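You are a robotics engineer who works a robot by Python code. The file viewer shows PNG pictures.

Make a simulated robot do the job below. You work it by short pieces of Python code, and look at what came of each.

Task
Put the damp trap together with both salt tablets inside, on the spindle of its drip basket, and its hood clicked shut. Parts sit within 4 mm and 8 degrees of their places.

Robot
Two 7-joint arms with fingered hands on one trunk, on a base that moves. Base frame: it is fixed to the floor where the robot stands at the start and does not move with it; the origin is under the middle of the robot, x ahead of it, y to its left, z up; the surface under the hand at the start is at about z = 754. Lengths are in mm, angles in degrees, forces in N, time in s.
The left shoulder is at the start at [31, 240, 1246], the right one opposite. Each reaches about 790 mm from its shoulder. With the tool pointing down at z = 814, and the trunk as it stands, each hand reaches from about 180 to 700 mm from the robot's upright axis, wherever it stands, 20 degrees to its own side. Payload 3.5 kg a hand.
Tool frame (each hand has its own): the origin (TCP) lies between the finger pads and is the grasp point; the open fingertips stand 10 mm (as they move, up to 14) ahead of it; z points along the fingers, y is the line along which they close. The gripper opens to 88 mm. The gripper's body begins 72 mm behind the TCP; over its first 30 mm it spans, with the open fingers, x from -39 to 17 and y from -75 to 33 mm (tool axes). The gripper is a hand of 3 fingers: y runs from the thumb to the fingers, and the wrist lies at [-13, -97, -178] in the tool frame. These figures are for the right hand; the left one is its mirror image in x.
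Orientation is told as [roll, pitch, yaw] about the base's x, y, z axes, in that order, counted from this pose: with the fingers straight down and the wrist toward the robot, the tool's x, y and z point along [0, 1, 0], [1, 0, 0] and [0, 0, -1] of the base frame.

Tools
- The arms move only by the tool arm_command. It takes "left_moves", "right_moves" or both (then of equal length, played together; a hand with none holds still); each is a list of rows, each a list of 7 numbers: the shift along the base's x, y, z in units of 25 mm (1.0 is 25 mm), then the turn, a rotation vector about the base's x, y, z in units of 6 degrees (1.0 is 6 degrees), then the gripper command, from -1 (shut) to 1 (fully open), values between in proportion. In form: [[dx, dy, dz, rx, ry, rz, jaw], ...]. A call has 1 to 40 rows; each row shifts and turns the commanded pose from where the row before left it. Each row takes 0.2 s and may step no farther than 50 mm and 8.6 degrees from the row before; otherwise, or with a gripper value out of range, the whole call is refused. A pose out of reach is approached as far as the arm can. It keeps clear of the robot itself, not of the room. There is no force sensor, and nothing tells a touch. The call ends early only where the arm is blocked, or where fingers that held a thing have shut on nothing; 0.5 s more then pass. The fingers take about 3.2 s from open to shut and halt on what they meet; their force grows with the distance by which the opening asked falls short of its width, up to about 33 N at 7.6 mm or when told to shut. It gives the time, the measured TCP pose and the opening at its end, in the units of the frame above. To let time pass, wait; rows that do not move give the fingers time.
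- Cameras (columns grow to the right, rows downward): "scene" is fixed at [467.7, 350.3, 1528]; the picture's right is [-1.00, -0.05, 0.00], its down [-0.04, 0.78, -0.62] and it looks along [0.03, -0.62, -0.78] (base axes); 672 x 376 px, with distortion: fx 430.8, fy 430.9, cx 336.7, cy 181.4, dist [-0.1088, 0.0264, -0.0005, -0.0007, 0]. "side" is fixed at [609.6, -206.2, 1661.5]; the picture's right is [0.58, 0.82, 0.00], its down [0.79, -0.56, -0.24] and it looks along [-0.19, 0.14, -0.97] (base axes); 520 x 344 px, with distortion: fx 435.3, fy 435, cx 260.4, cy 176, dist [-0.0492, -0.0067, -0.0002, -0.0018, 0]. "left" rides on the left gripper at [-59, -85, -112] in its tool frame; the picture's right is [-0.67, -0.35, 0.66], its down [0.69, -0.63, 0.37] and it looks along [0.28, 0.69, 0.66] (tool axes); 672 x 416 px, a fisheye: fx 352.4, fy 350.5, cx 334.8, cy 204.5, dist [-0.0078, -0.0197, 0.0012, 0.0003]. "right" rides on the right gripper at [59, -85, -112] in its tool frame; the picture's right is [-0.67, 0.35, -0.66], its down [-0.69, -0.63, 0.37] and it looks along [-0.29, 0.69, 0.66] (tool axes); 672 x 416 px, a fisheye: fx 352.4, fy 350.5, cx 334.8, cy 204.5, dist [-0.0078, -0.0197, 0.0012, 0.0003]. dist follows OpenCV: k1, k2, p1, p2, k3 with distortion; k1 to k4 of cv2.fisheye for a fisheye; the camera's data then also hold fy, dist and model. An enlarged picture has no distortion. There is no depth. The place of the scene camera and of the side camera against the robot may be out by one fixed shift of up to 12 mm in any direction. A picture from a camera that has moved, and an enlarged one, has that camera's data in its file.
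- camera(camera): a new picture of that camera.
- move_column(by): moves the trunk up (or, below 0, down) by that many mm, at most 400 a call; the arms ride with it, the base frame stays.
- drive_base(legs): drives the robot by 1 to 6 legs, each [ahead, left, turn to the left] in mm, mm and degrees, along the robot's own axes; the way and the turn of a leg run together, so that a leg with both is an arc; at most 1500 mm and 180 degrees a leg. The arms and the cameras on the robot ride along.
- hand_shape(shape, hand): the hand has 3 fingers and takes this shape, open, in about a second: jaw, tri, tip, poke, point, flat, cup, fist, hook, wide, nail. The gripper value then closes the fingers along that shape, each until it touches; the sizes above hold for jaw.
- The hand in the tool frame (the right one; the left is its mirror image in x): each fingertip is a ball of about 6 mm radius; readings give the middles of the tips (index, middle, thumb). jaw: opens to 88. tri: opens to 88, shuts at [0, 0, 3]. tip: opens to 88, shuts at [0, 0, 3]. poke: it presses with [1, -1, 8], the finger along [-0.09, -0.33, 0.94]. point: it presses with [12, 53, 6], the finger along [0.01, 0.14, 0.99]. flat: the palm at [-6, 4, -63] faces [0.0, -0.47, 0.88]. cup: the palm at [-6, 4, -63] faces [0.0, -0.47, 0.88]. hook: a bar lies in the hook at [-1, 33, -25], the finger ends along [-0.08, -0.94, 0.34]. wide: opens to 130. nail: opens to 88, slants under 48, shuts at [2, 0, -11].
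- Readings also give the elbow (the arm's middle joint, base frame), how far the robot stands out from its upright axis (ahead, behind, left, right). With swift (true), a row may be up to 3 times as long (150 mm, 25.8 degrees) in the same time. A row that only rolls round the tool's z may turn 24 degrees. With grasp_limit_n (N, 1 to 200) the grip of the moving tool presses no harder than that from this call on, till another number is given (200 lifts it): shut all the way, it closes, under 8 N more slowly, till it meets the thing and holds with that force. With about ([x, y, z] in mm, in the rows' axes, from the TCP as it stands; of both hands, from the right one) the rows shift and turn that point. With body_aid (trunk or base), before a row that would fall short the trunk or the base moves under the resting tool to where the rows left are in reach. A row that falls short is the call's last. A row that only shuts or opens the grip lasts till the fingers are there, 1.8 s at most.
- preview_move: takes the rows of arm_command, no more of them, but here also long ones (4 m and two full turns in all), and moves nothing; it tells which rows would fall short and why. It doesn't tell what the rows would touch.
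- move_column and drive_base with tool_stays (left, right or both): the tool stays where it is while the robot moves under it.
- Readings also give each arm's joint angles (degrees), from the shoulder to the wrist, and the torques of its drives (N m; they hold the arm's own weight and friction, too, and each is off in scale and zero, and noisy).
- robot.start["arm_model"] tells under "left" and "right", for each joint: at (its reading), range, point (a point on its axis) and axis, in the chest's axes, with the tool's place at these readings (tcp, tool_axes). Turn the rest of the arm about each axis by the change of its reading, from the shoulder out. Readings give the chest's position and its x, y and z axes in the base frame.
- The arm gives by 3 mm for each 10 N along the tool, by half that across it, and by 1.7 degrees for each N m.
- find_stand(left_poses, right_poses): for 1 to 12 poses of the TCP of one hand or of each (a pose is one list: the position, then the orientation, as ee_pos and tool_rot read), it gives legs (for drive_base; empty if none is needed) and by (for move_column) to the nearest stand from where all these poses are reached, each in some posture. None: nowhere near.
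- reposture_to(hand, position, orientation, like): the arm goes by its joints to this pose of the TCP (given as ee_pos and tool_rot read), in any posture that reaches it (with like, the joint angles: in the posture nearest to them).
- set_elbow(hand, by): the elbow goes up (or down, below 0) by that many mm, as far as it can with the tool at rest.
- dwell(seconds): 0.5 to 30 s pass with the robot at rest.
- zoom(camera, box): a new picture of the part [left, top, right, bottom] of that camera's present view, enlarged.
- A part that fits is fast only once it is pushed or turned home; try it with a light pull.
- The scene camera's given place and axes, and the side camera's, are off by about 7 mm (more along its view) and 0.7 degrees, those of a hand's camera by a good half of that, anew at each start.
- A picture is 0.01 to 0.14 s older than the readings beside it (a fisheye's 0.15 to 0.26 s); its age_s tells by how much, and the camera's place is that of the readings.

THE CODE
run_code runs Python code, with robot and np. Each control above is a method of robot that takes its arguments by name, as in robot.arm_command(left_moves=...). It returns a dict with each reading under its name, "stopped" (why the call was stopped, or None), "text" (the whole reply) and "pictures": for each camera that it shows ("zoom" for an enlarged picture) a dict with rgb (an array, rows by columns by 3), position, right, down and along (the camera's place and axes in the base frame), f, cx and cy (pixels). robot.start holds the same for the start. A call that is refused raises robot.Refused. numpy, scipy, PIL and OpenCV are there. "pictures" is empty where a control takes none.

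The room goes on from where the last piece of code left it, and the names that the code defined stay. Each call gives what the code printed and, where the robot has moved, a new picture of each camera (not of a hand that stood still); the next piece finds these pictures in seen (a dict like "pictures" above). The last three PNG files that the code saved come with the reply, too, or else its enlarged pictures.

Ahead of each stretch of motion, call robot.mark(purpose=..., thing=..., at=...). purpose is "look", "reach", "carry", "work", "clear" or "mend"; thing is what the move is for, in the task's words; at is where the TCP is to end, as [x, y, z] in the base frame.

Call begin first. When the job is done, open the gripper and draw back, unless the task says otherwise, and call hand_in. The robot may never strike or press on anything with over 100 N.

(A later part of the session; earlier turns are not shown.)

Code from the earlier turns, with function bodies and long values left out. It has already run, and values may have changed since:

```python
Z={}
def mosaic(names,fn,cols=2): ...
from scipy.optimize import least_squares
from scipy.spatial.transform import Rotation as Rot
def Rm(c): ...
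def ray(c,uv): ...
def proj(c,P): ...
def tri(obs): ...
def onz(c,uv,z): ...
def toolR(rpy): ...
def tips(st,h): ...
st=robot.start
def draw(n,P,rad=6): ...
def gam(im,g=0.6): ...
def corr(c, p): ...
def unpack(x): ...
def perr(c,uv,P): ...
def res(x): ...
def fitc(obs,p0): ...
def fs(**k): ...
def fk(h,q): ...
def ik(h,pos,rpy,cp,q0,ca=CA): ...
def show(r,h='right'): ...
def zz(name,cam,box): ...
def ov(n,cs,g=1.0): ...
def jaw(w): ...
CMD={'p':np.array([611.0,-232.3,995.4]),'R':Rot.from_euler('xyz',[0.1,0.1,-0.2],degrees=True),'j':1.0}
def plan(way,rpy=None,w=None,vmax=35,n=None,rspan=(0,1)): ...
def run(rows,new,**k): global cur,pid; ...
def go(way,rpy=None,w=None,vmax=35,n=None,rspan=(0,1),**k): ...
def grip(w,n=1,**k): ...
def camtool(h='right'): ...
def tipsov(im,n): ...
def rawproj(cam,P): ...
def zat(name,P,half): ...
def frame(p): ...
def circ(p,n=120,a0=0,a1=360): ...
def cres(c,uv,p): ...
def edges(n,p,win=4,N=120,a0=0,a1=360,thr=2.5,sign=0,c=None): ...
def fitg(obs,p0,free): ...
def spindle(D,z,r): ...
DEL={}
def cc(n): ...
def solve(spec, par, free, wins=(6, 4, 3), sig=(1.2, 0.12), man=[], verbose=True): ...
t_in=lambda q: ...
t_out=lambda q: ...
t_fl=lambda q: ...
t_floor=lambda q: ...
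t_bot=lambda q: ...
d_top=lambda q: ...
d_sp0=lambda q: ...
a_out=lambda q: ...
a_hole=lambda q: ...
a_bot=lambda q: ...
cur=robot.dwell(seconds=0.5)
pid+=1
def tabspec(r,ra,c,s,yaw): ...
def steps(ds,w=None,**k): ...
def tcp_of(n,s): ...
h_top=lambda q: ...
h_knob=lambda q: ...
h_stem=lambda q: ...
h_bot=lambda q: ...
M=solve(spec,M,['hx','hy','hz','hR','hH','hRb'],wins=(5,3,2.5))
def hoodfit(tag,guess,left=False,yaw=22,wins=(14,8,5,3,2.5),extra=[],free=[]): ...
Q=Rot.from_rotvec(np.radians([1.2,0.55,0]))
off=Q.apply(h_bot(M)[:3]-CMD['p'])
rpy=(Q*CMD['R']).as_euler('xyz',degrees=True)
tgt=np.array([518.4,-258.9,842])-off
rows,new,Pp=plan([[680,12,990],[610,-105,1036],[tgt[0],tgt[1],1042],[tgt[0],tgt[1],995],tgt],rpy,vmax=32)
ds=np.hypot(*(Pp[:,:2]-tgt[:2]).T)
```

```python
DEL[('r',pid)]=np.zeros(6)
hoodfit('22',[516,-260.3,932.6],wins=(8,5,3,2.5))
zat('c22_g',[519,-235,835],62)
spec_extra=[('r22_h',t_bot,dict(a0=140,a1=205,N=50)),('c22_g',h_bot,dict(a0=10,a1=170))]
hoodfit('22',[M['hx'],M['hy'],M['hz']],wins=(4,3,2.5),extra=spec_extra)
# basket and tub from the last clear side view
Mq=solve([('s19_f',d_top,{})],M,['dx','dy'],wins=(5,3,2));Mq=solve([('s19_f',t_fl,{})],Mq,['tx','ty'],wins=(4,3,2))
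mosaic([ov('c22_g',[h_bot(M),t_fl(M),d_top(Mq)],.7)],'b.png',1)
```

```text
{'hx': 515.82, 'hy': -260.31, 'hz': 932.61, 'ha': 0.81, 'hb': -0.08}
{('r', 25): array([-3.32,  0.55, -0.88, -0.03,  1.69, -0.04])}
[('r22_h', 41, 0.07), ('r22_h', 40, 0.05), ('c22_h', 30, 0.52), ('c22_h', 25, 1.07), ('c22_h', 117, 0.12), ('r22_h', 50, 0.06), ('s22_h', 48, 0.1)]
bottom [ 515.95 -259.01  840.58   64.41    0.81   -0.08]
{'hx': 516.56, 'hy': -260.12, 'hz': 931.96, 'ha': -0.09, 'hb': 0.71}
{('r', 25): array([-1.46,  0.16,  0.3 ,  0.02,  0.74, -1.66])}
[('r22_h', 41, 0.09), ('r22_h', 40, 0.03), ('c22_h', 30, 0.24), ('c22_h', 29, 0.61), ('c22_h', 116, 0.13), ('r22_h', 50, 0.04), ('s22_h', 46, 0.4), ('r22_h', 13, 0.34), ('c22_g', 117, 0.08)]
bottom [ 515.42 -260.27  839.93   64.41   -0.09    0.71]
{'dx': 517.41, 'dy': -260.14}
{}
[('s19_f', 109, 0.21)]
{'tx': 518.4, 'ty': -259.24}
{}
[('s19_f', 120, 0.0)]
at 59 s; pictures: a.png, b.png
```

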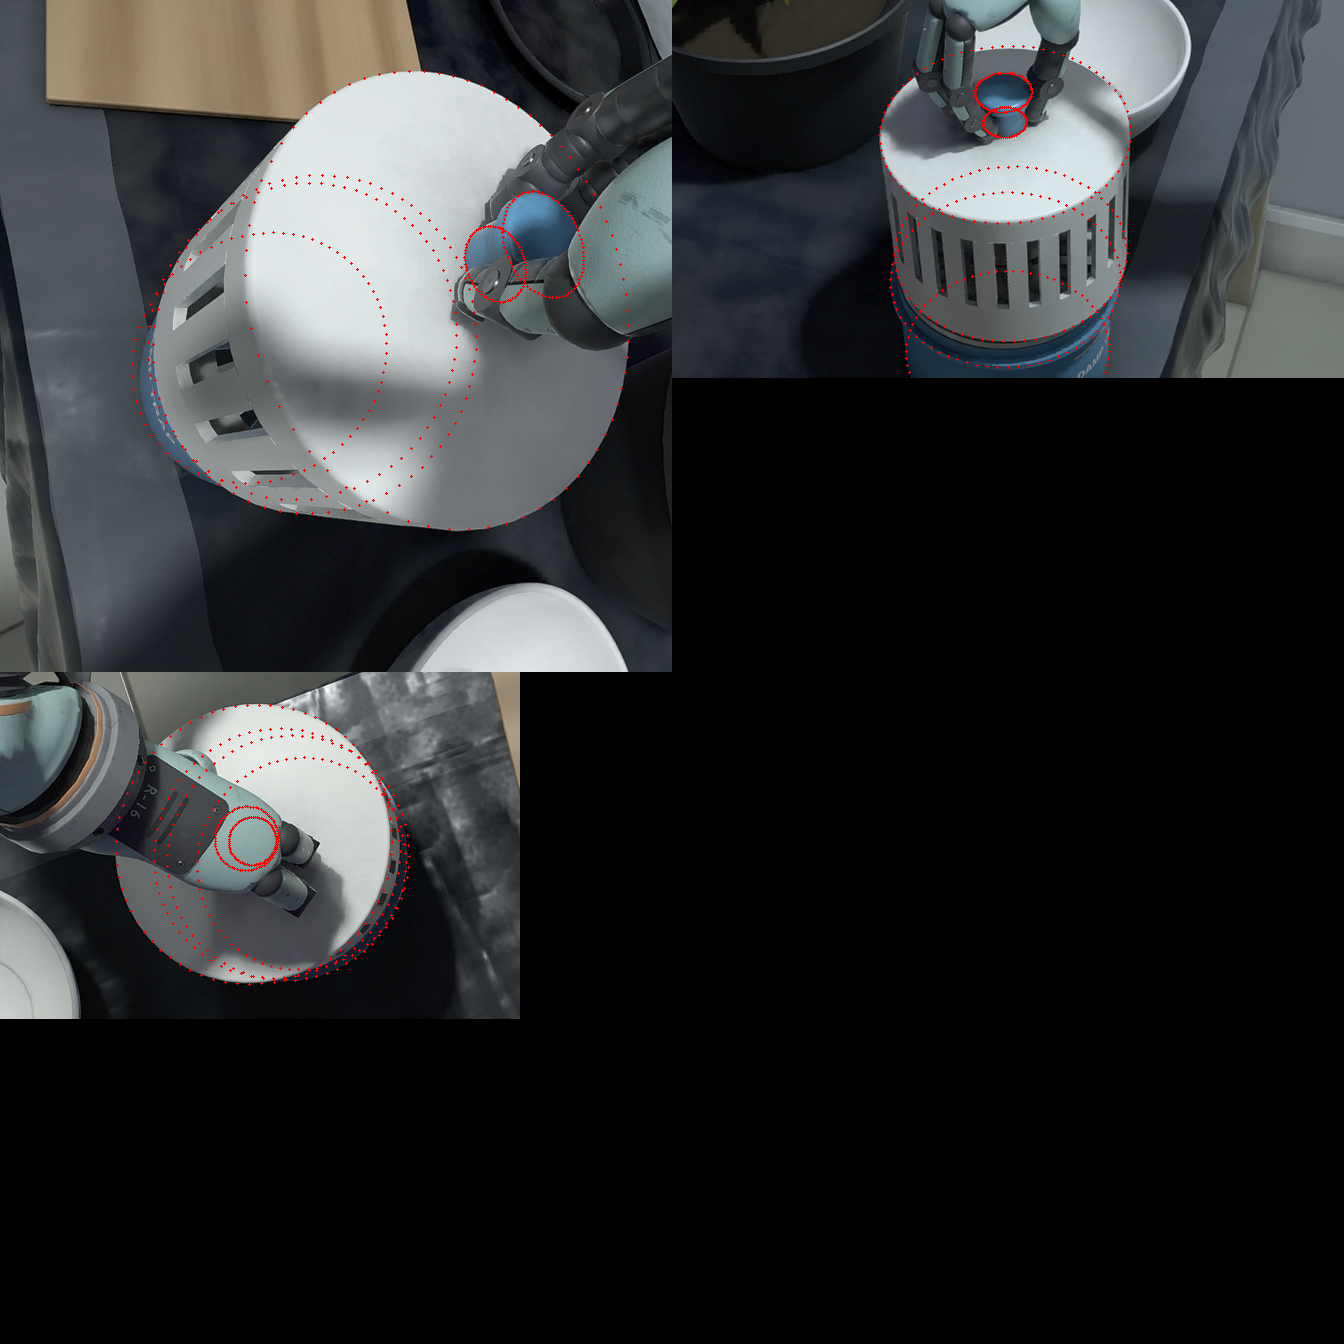

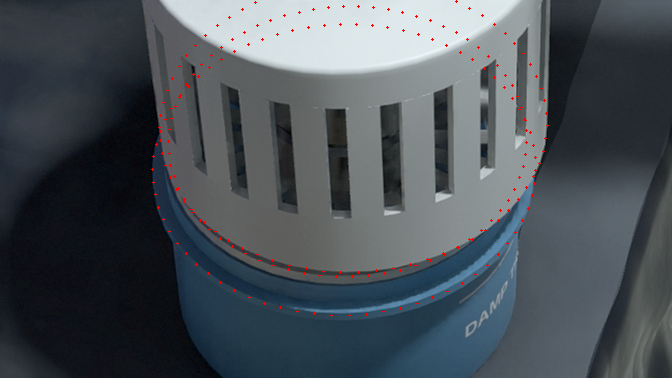

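```python
import inspect
def solve(spec,par,free,wins=(6,4,3),sig=(1.2,.08),man=[],verbose=True):
    par=dict(par);ks=sorted({(s[0][0],Z[s[0]]['pose']) for s in list(spec)+list(man) if s[0][0] in 'rl'})
    for k in ks: DEL.setdefault(k,np.zeros(6))
    for w in wins:
        ob=[(n,f,edges(n,f(par),w,**o)) for n,f,o in spec] if w else []
        ob=[o for o in ob if len(o[2])]+[(n,f,np.array(u,float)) for n,f,u in (man if not w else [])]
        def F(x):
            q=dict(par);q.update(zip(free,x));r=[]
            for i,k in enumerate(ks):
                DEL[k]=x[len(free)+6*i:len(free)+6*i+6].copy();r.append(np.tile(.03*DEL[k]/np.repeat(sig,3),200))
            cs={n:cc(n) for n in {o[0] for o in ob}}
            return np.concatenate(r+[cres(cs[n],u,f(q)) for n,f,u in ob])
        s=least_squares(F,np.concatenate([[par[k] for k in free]]+[DEL[k] for k in ks]),loss='cauchy' if w else 'soft_l1',f_scale=.3)
        F(s.x);par.update(zip(free,s.x))
    if verbose:
        print({k:round(float(par[k]),2) for k in free});print({k:DEL[k] for k in ks})
        print([(n,len(u),round(float(np.median(np.abs(cres(cc(n),u,f(par))))),2)) for n,f,u in ob])
    return par
DEL[('r',pid)]=np.zeros(6)
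hoodfit('22',[M['hx'],M['hy'],M['hz']],wins=(8,5,3,2.5),extra=[('c22_g',h_bot,dict(a0=10,a1=170))])
print(solve([('s_tub',t_fl,{})],M,['tx','ty'],wins=(3,2))['tx'])
```

```text
{'hx': 516.3, 'hy': -260.21, 'hz': 932.67, 'ha': 0.66, 'hb': 0.47}
{('r', 25): array([ 2.46,  0.58,  0.89, -0.03,  0.07, -0.05])}
[('r22_h', 42, 0.13), ('r22_h', 40, 0.06), ('c22_h', 30, 0.36), ('c22_h', 28, 0.91), ('c22_h', 115, 0.14), ('r22_h', 50, 0.07), ('s22_h', 48, 0.33), ('c22_g', 117, 0.09)]
bottom [ 515.56 -259.16  840.65   64.41    0.66    0.47]
{'tx': 518.38, 'ty': -258.14}
{}
[('s_tub', 119, 0.0)]
518.3833881838563
at 59 s; pictures: a.png
```

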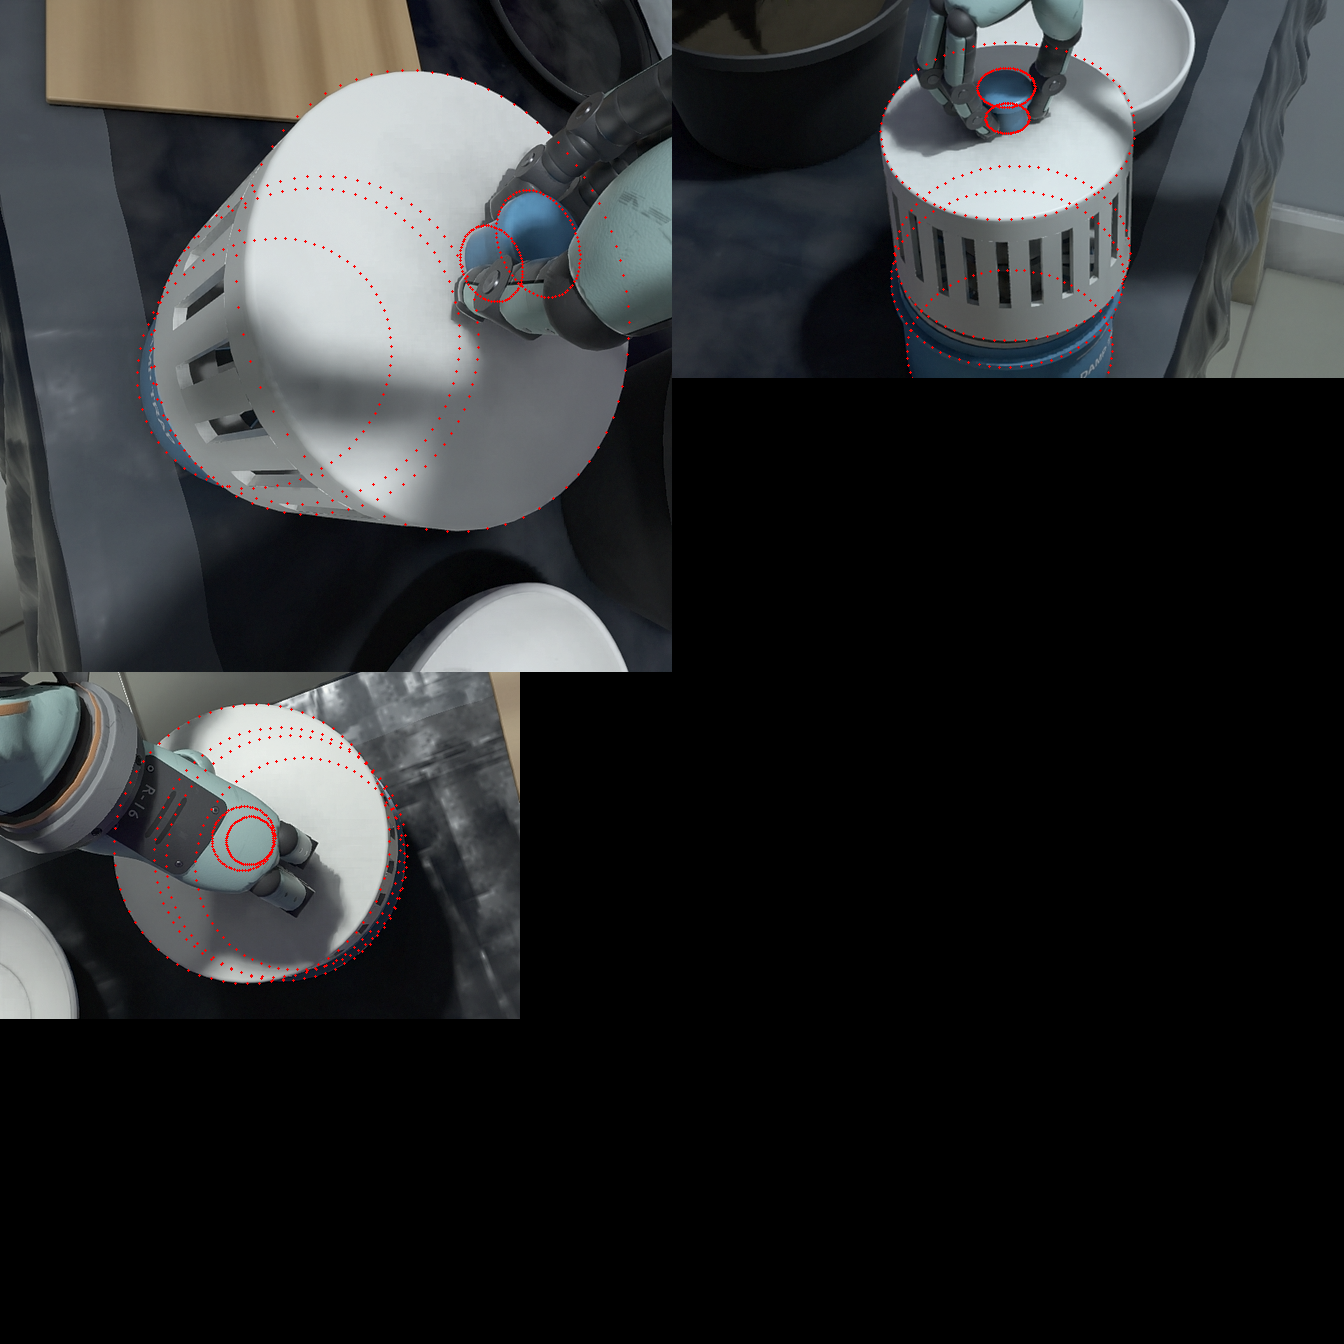

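```python
steps([[1.8,-.3,-2],[.3,0,-3.5],[0,0,-3.5],[0,0,-3],[0,0,-2]])
hoodfit('23',[518.8,-260,918.7],wins=(8,5,3,2.5))
zat('c23_g',[519,-235,830],62)
mosaic([gam(Z['c23_g']['rgb'],.7)],'b.png',1)
```

```text
stopped: None t 60.0
  ee_pos [516.8, -258.7, 935.2]
  tool_rot [1.2, 0.1, 21.9]
  width 11.9
  fingertips [[5.7, 14.3, 3.2], [-8.9, 14.5, 3.0], [0.3, -13.0, 3.2]]
  joint angles [3.0, 27.5, 14.4, 119.5, 77.7, -105.9, 18.2]
  joint torques [4.41, 5.69, 3.19, 3.73, 0.03, 0.42, 0.03]
  elbow [174.7, -306.5, 982.9]
  base [126.4, 81.0, -0.1] chest [107.9, 76.9, 1246.5]
  cmd [ 517.73 -259.45  933.57] diff [-0.93  0.75  1.63]
{'hx': 518.87, 'hy': -259.57, 'hz': 918.61, 'ha': 0.03, 'hb': 0.37}
{('r', 26): array([ 1.16,  1.22,  0.45, -0.03,  0.04, -0.03])}
[('r23_h', 42, 0.18), ('r23_h', 40, 0.05), ('c23_h', 30, 0.25), ('c23_h', 29, 0.62), ('c23_h', 120, 0.12), ('r23_h', 40, 0.08), ('s23_h', 49, 0.44)]
bottom [ 518.28 -259.52  826.58   64.41    0.03    0.37]
at 60 s; pictures: scene, right, side, a.png, b.png
```

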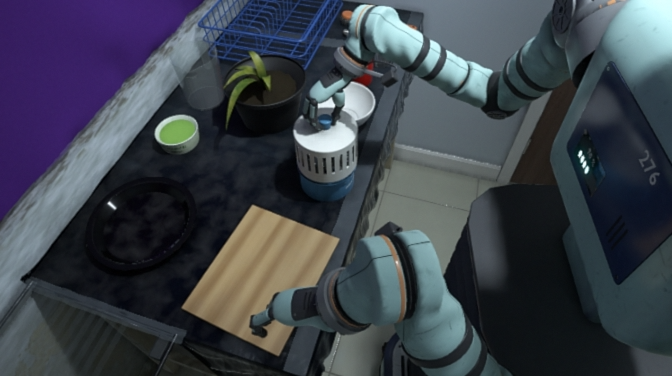

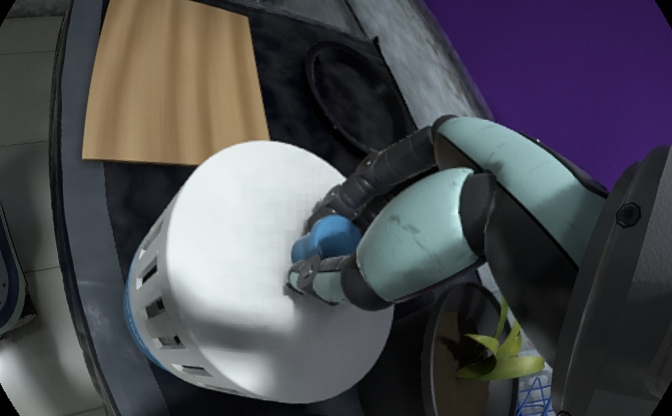

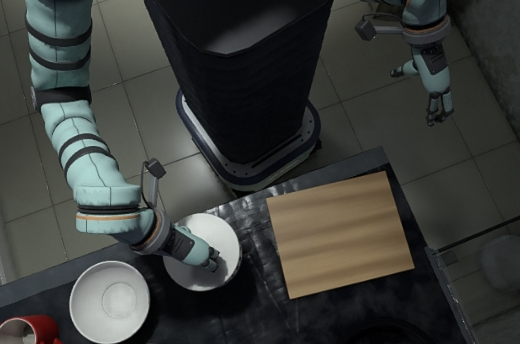

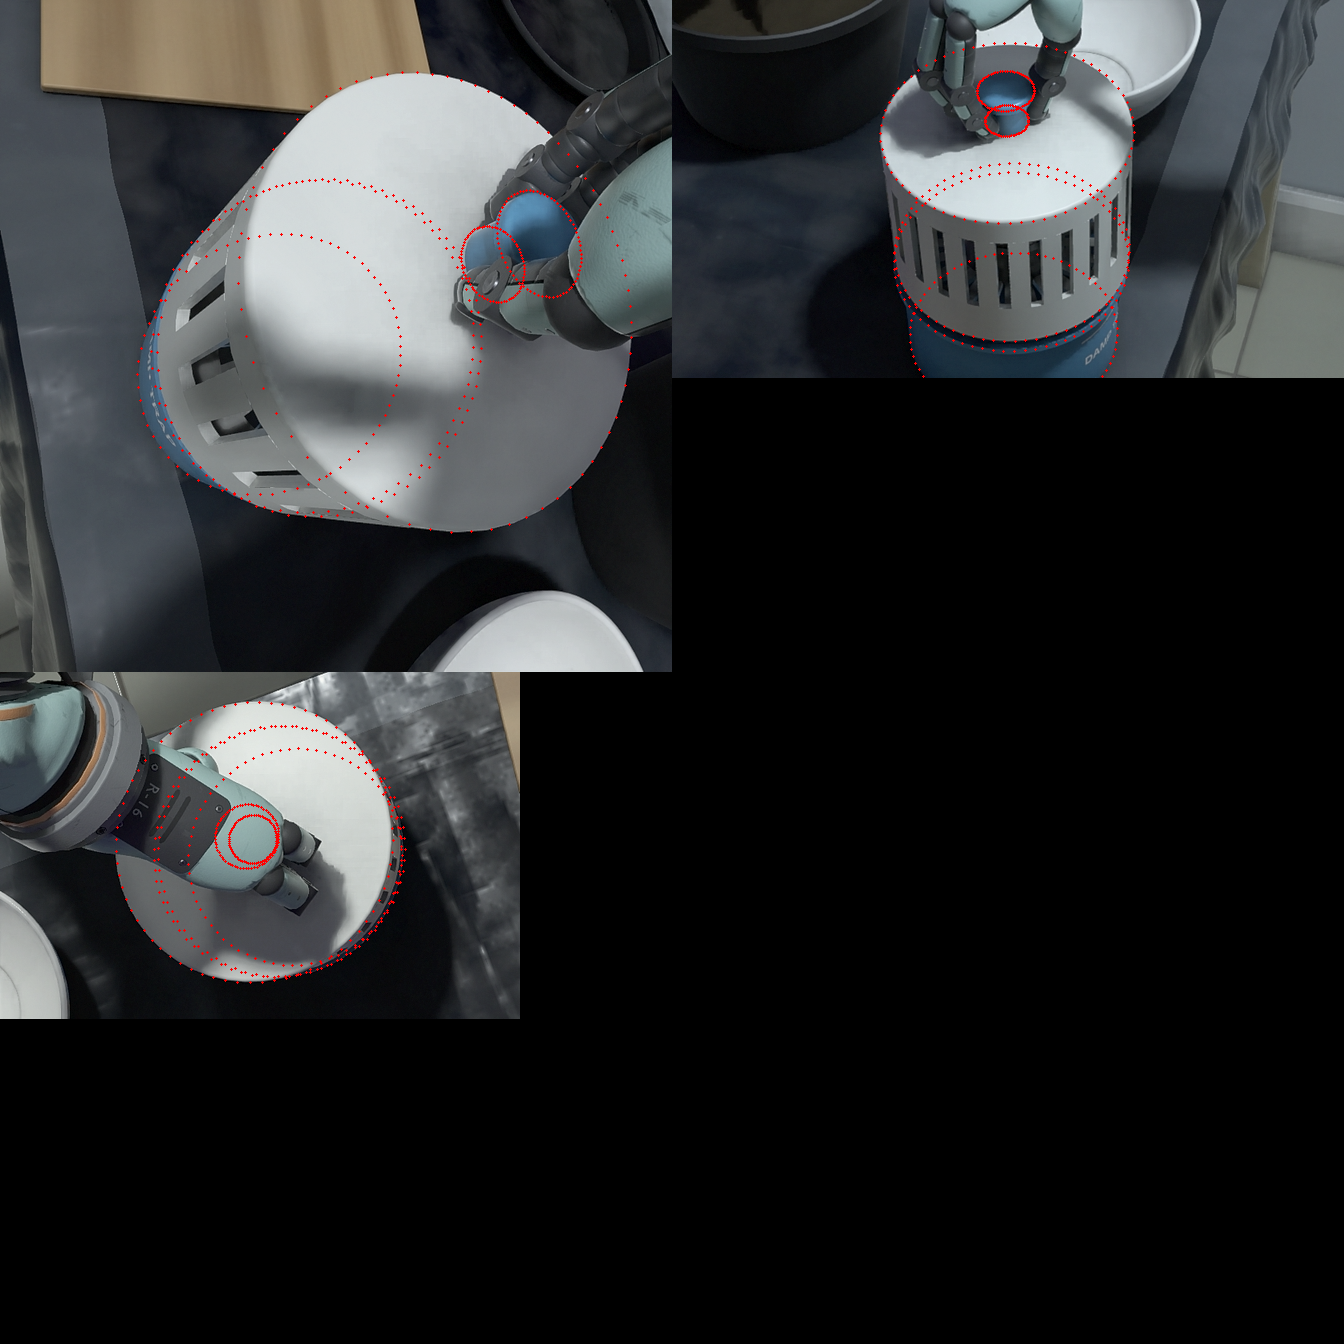

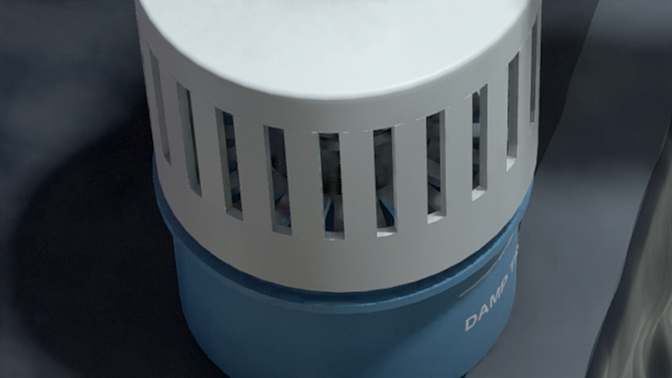

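```python
free_t=np.array(cur['right_joint torques'])
def force(s=None):
    s=s or cur;q=np.array(s['right_joint angles']);J=np.zeros((3,7));ca=np.array(s['chest axes']).T
    for j in range(7):
        d=np.zeros(7);d[j]=.05;J[:,j]=ca@(fk('right',q+d)[0]-fk('right',q-d)[0])/1000/np.radians(.1)
    return np.linalg.lstsq(J.T,np.array(s['right_joint torques'])-free_t,rcond=None)[0]
robot.mark(purpose='work',thing='hood',at=[518,-259,927])
steps([[0,0,-3.5],[0,0,-3.5],[0,0,-3],[0,0,-3]])
print('force',force())
hoodfit('24',[518.7,-259.4,913],wins=(8,5,3,2.5))
zat('c24_g',[519,-235,830],62)
mosaic([gam(Z['c24_g']['rgb'],.7)],'b.png',1)
```

```text
stopped: None t 61.0
  ee_pos [516.4, -258.6, 929.3]
  tool_rot [1.1, 0.1, 21.9]
  width 12.5
  fingertips [[5.8, 13.3, 3.7], [-8.8, 15.9, 3.0], [-0.6, -11.0, 3.5]]
  joint angles [2.7, 26.0, 14.7, 118.4, 76.2, -105.0, 16.0]
  joint torques [0.1, 4.54, -0.08, -0.46, -0.05, -0.75, -0.04]
  elbow [175.1, -298.9, 979.0]
  base [126.4, 81.0, -0.1] chest [106.9, 78.2, 1247.1]
  cmd [ 517.73 -259.45  920.57] diff [-1.33  0.85  8.73]
force [  1.64   1.23 -14.78]
{'hx': 518.8, 'hy': -259.09, 'hz': 911.72, 'ha': -0.4, 'hb': -0.07}
{('r', 27): array([ 1.04, -0.55,  1.07, -0.01,  0.05, -0.04])}
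[('r24_h', 41, 0.18), ('r24_h', 40, 0.05), ('c24_h', 29, 0.1), ('c24_h', 30, 0.48), ('c24_h', 117, 0.14), ('r24_h', 49, 0.28), ('s24_h', 44, 0.47)]
bottom [ 518.92 -259.73  819.69   64.41   -0.4    -0.07]
at 61 s; pictures: scene, right, side, a.png, b.png
```

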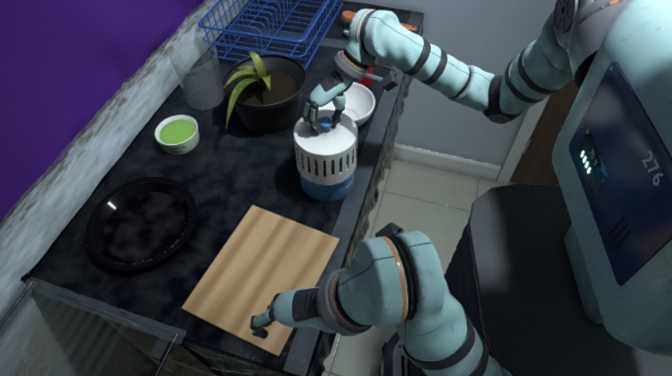

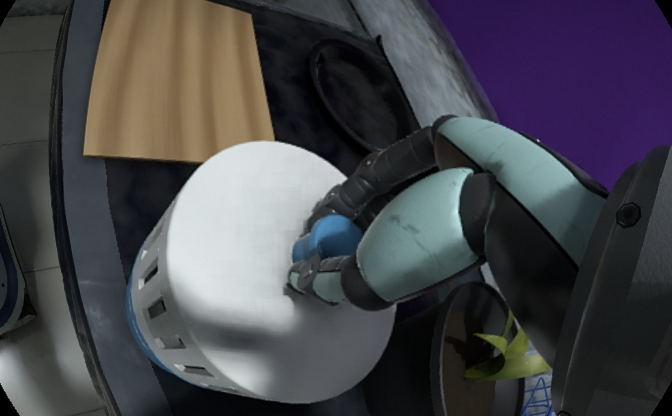

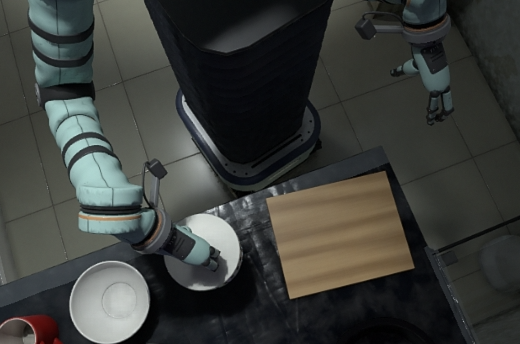

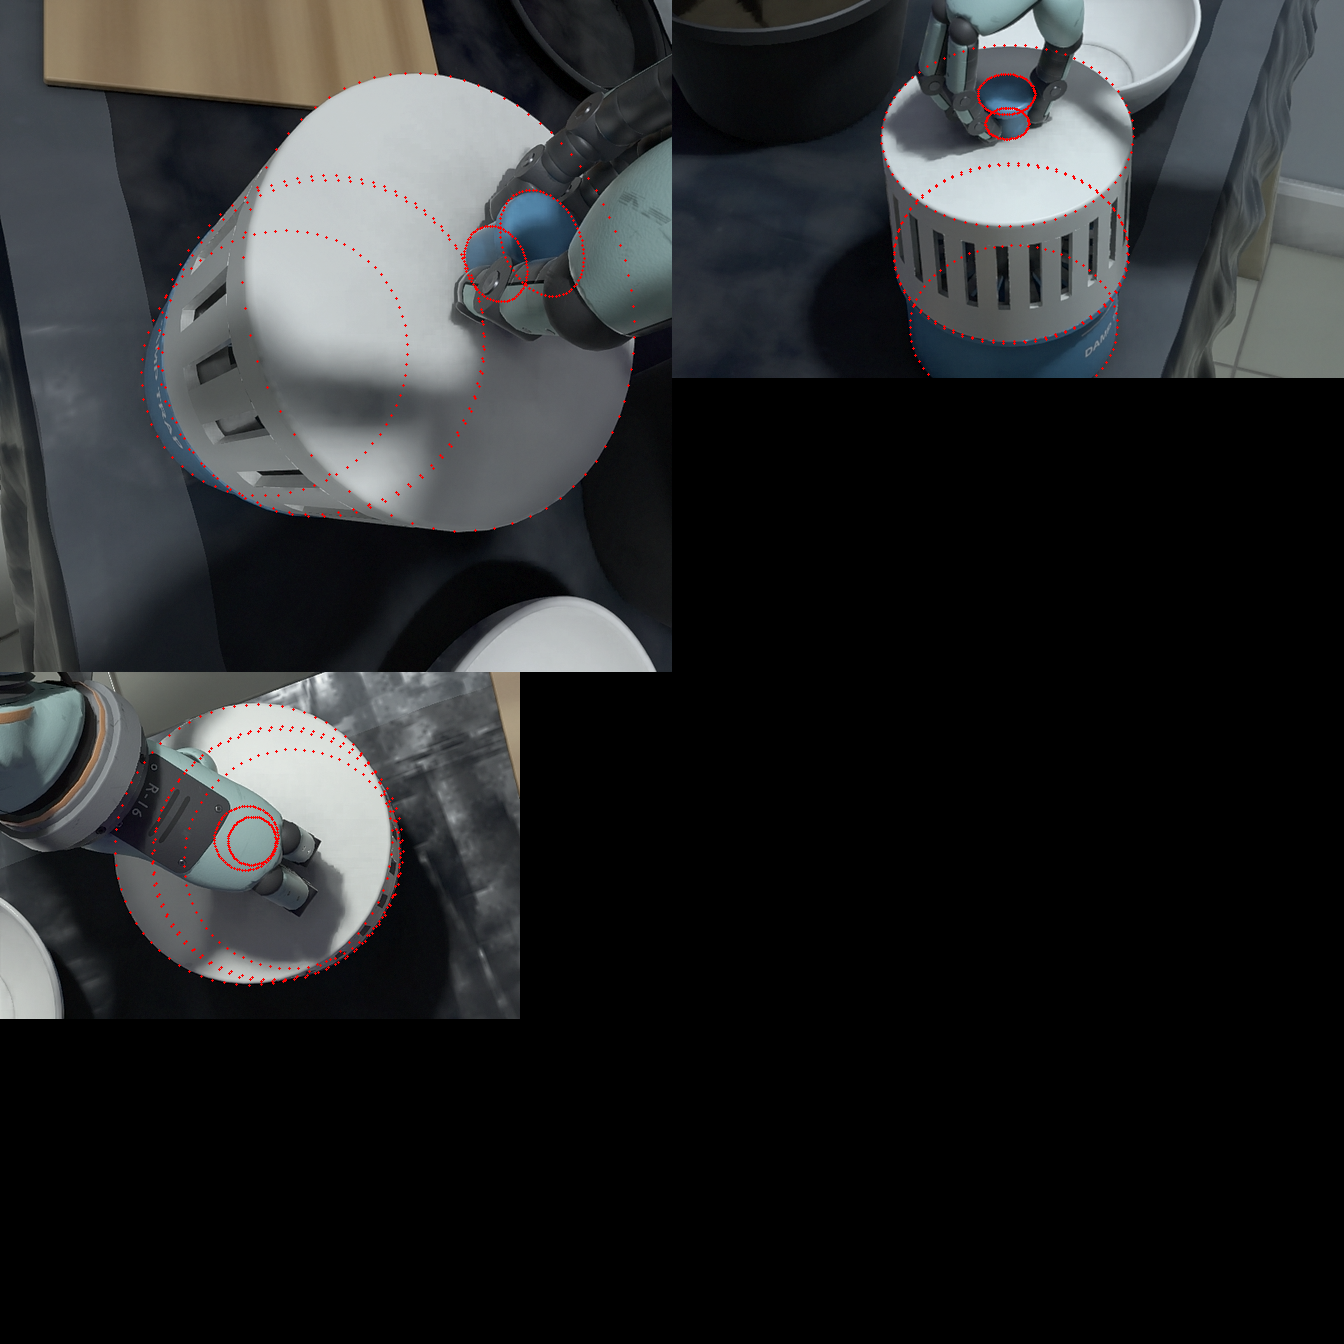

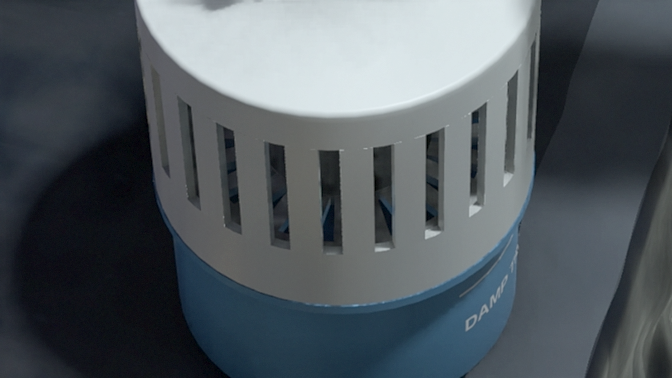

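```python
zat('c24_b',[519,-235,800],70)
steps([[0,0,-2.5],[0,0,-2.5]])
print('force',force())
hoodfit('25',[518.7,-259.4,911.7],wins=(5,3,2.5))
zat('c25_b',[519,-235,800],70)
robot.mark(purpose='work',thing='hood',at=[518,-259,934])
steps([[0,0,5],[0,0,5],[0,0,4],[0,0,3.5]])
print('force',force())
hoodfit('26',[518.7,-259.4,915.5],wins=(10,7,5,3,2.5))
zat('c26_b',[519,-235,800],70)
mosaic([ov(n,[t_bot(M)],.6) for n in ['c24_b','c25_b','c26_b']],'b.png')
```

```text
stopped: None t 61.9
  ee_pos [516.0, -258.4, 929.2]
  tool_rot [0.9, 0.1, 21.9]
  width 12.4
  fingertips [[5.8, 13.3, 3.7], [-9.5, 15.3, 2.3], [-0.6, -11.0, 3.5]]
  joint angles [2.8, 26.1, 14.5, 118.2, 76.1, -105.0, 16.0]
  joint torques [-3.65, 3.11, -1.66, -2.96, -0.38, -1.26, -0.06]
  elbow [177.2, -299.5, 976.9]
  base [126.4, 81.0, -0.1] chest [105.3, 79.4, 1246.7]
  cmd [ 517.73 -259.45  915.57] diff [-1.73  1.05 13.63]
force [  0.46   2.   -23.99]
{'hx': 518.73, 'hy': -258.96, 'hz': 911.96, 'ha': -0.27, 'hb': -0.14}
{('r', 28): array([ 0.95, -0.31,  0.68, -0.02,  0.04, -0.04])}
[('r25_h', 45, 0.17), ('r25_h', 40, 0.01), ('c25_h', 29, 0.13), ('c25_h', 30, 0.65), ('c25_h', 116, 0.13), ('r25_h', 49, 0.23), ('s25_h', 48, 0.44)]
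bottom [ 518.95 -259.39  819.93   64.41   -0.27   -0.14]
stopped: None t 63.1
  ee_pos [516.4, -257.8, 934.9]
  tool_rot [1.1, 0.1, 21.9]
  width 12.2
  fingertips [[5.8, 13.9, 2.5], [-9.2, 15.0, 4.8], [0.3, -11.1, 3.6]]
  joint angles [2.9, 27.1, 14.4, 119.3, 77.2, -105.8, 17.8]
  joint torques [6.23, 6.37, 3.94, 4.8, 0.25, 0.76, 0.07]
  elbow [179.6, -304.7, 981.8]
  base [126.4, 81.1, -0.1] chest [109.8, 76.6, 1246.9]
  cmd [ 517.73 -259.45  933.07] diff [-1.33  1.65  1.83]
force [ 0.98 -0.33  4.15]
{'hx': 519.9, 'hy': -258.54, 'hz': 916.84, 'ha': -0.03, 'hb': 1.02}
{('r', 29): array([-0.07, -1.7 ,  0.37,  0.01,  0.02, -0.02])}
[('r26_h', 42, 0.1), ('r26_h', 40, 0.02), ('c26_h', 30, 0.37), ('c26_h', 30, 1.0), ('c26_h', 117, 0.13), ('r26_h', 44, 0.07), ('s26_h', 50, 0.12)]
bottom [ 518.25 -258.59  824.83   64.41   -0.03    1.02]
at 64 s; pictures: scene, right, side, a.png, b.png
```

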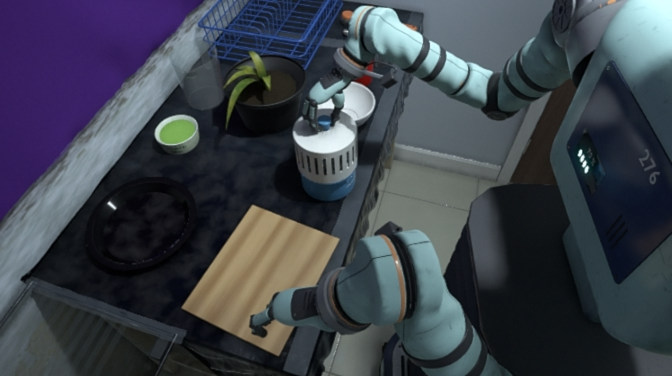

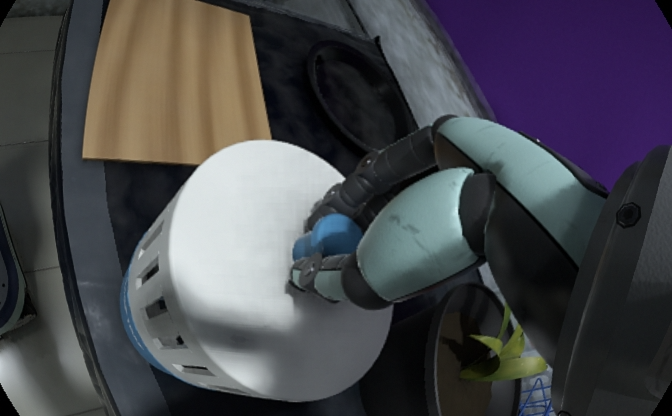

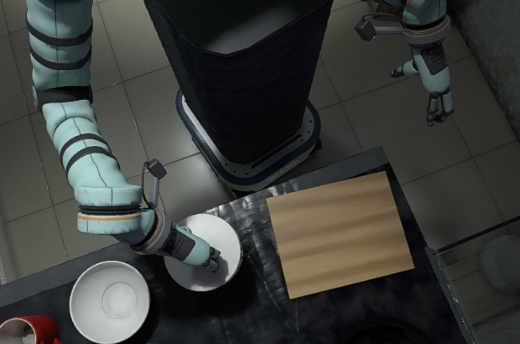

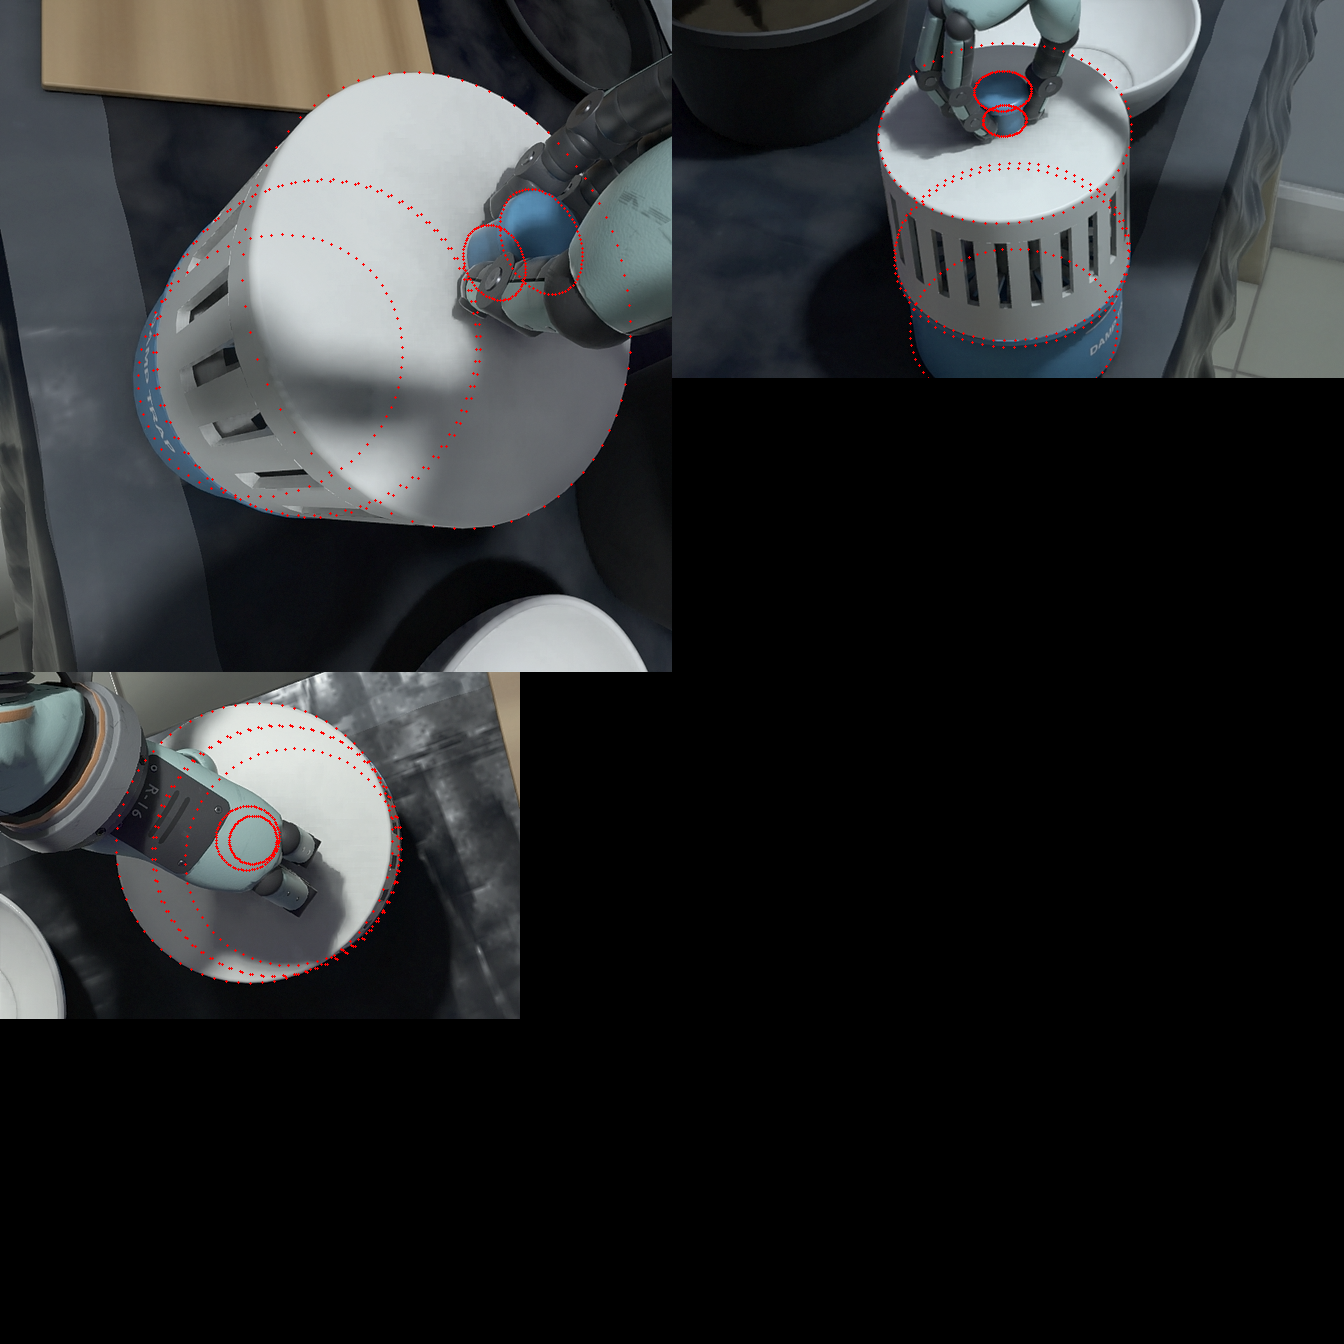

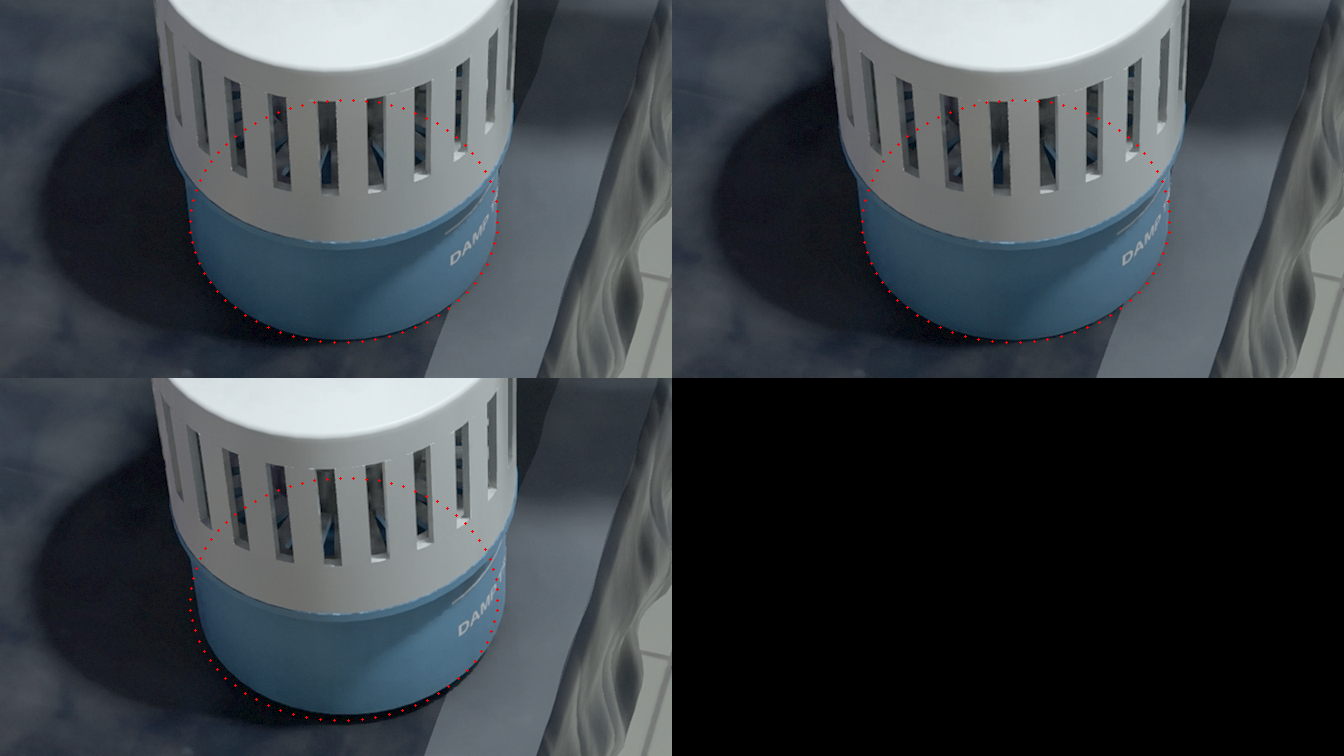

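```python
robot.mark(purpose='carry',thing='damp trap',at=[517,-258,928])
steps([[0,0,-3],[0,0,-2.2],[0,0,-1.3]])
print('force',force())
robot.mark(purpose='clear',thing='damp trap',at=[505,-300,1030])
grip(52)
rows,new,Pp=plan([[517.7,-259.5,1000],[505,-300,1030]],w=88,vmax=30)
print(Pp);print(robot.preview_move(right_moves=rows)['text'])
run(rows,new)
zat('c27_h',[518,-259,850],105);zat('s27_h',[518,-259,880],85);zat('r27_h',[518,-259,860],110);zat('c27_b',[519,-235,825],55)
mosaic([gam(Z[n]['rgb'],.65) for n in ['r27_h','c27_h','s27_h','c27_b']],'a.png')
M.update(hx=517,hy=-259,hz=912,ha=0,hb=0)
M=solve([('c27_h',h_top,dict(a0=-70,a1=15,N=40)),('c27_h',h_top,dict(a0=170,a1=220,N=30)),('c27_h',h_bot,dict(a0=30,a1=170)),('s27_h',h_top,{})],M,['hx','hy','hz','ha','hb'],wins=(8,5,3,2.5));print(h_bot(M))
mosaic([st['pictures']['scene']['rgb'],robot.camera(camera='scene')['pictures']['scene']['rgb'],st['pictures']['side']['rgb'],robot.camera(camera='side')['pictures']['side']['rgb']],'b.png')
```

```text
stopped: None t 65.1
  ee_pos [516.2, -255.8, 930.6]
  tool_rot [1.1, 0.1, 21.9]
  width 11.1
  fingertips [[6.3, 13.8, 4.4], [-10.4, 15.2, 4.0], [1.2, -10.9, 3.3]]
  joint angles [2.7, 26.7, 14.2, 118.9, 76.6, -105.1, 17.1]
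  joint torques [4.15, 6.32, 3.09, 2.62, -0.31, 0.14, 0.0]
  elbow [176.2, -301.3, 983.2]
  base [126.4, 81.1, -0.1] chest [108.1, 78.5, 1247.5]
  cmd [ 517.73 -259.45  926.57] diff [-1.53  3.65  4.03]
force [ 2.5  -1.67 -2.98]
stopped: None t 66.7
  ee_pos [516.8, -257.0, 928.6]
  tool_rot [1.1, 0.1, 21.9]
  width 51.9
  fingertips [[4.8, 32.4, 3.3], [-9.4, 31.2, 4.4], [-0.1, -32.4, 1.5]]
  joint angles [2.6, 26.5, 14.2, 118.9, 76.3, -104.9, 16.8]
  joint torques [4.67, 6.27, 3.15, 3.63, 0.06, 0.33, 0.02]
  elbow [172.9, -303.2, 979.7]
  base [126.4, 81.0, -0.1] chest [108.6, 77.4, 1245.7]
  cmd [ 517.73 -259.45  926.57] diff [-0.93  2.45  2.03]
[[ 517.73 -259.45  926.57]
 [ 517.64 -259.71  937.88]
 [ 517.01 -261.72  958.78]
 [ 515.14 -267.68  983.84]
 [ 511.71 -278.61 1006.96]
 [ 507.63 -291.6  1022.9 ]
 [ 505.   -300.   1030.  ]]
every row is in reach
right fingertips at the last pose, as now bent (base frame): [[531.0, -282.0, 1028.0], [537.0, -295.0, 1027.0], [473.0, -311.0, 1030.0]]
stopped: None t 68.2
  ee_pos [503.6, -299.7, 1032.1]
  tool_rot [1.3, 0.1, 22.0]
  width 81.5
  fingertips [[4.8, 46.6, 3.5], [-8.8, 50.3, 3.8], [-0.1, -50.0, 1.3]]
  joint angles [6.3, 43.6, 22.2, 123.0, 99.8, -115.9, 32.4]
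  joint torques [4.37, 8.46, 4.16, 2.35, -0.05, 0.34, 0.06]
  elbow [192.1, -376.0, 1038.3]
  base [126.4, 81.1, -0.1] chest [109.1, 76.2, 1245.9]
  cmd [ 505. -300. 1030.] diff [-1.4  0.3  2.1]
{'hx': 513.48, 'hy': -255.32, 'hz': 911.76, 'ha': -0.2, 'hb': -0.99}
{}
[('c27_h', 40, 0.41), ('c27_h', 30, 1.08), ('c27_h', 120, 0.13), ('s27_h', 100, 0.11)]
[ 515.06 -255.64  819.74   64.41   -0.2    -0.99]
at 70 s; pictures: scene, right, side, a.png, b.png
```

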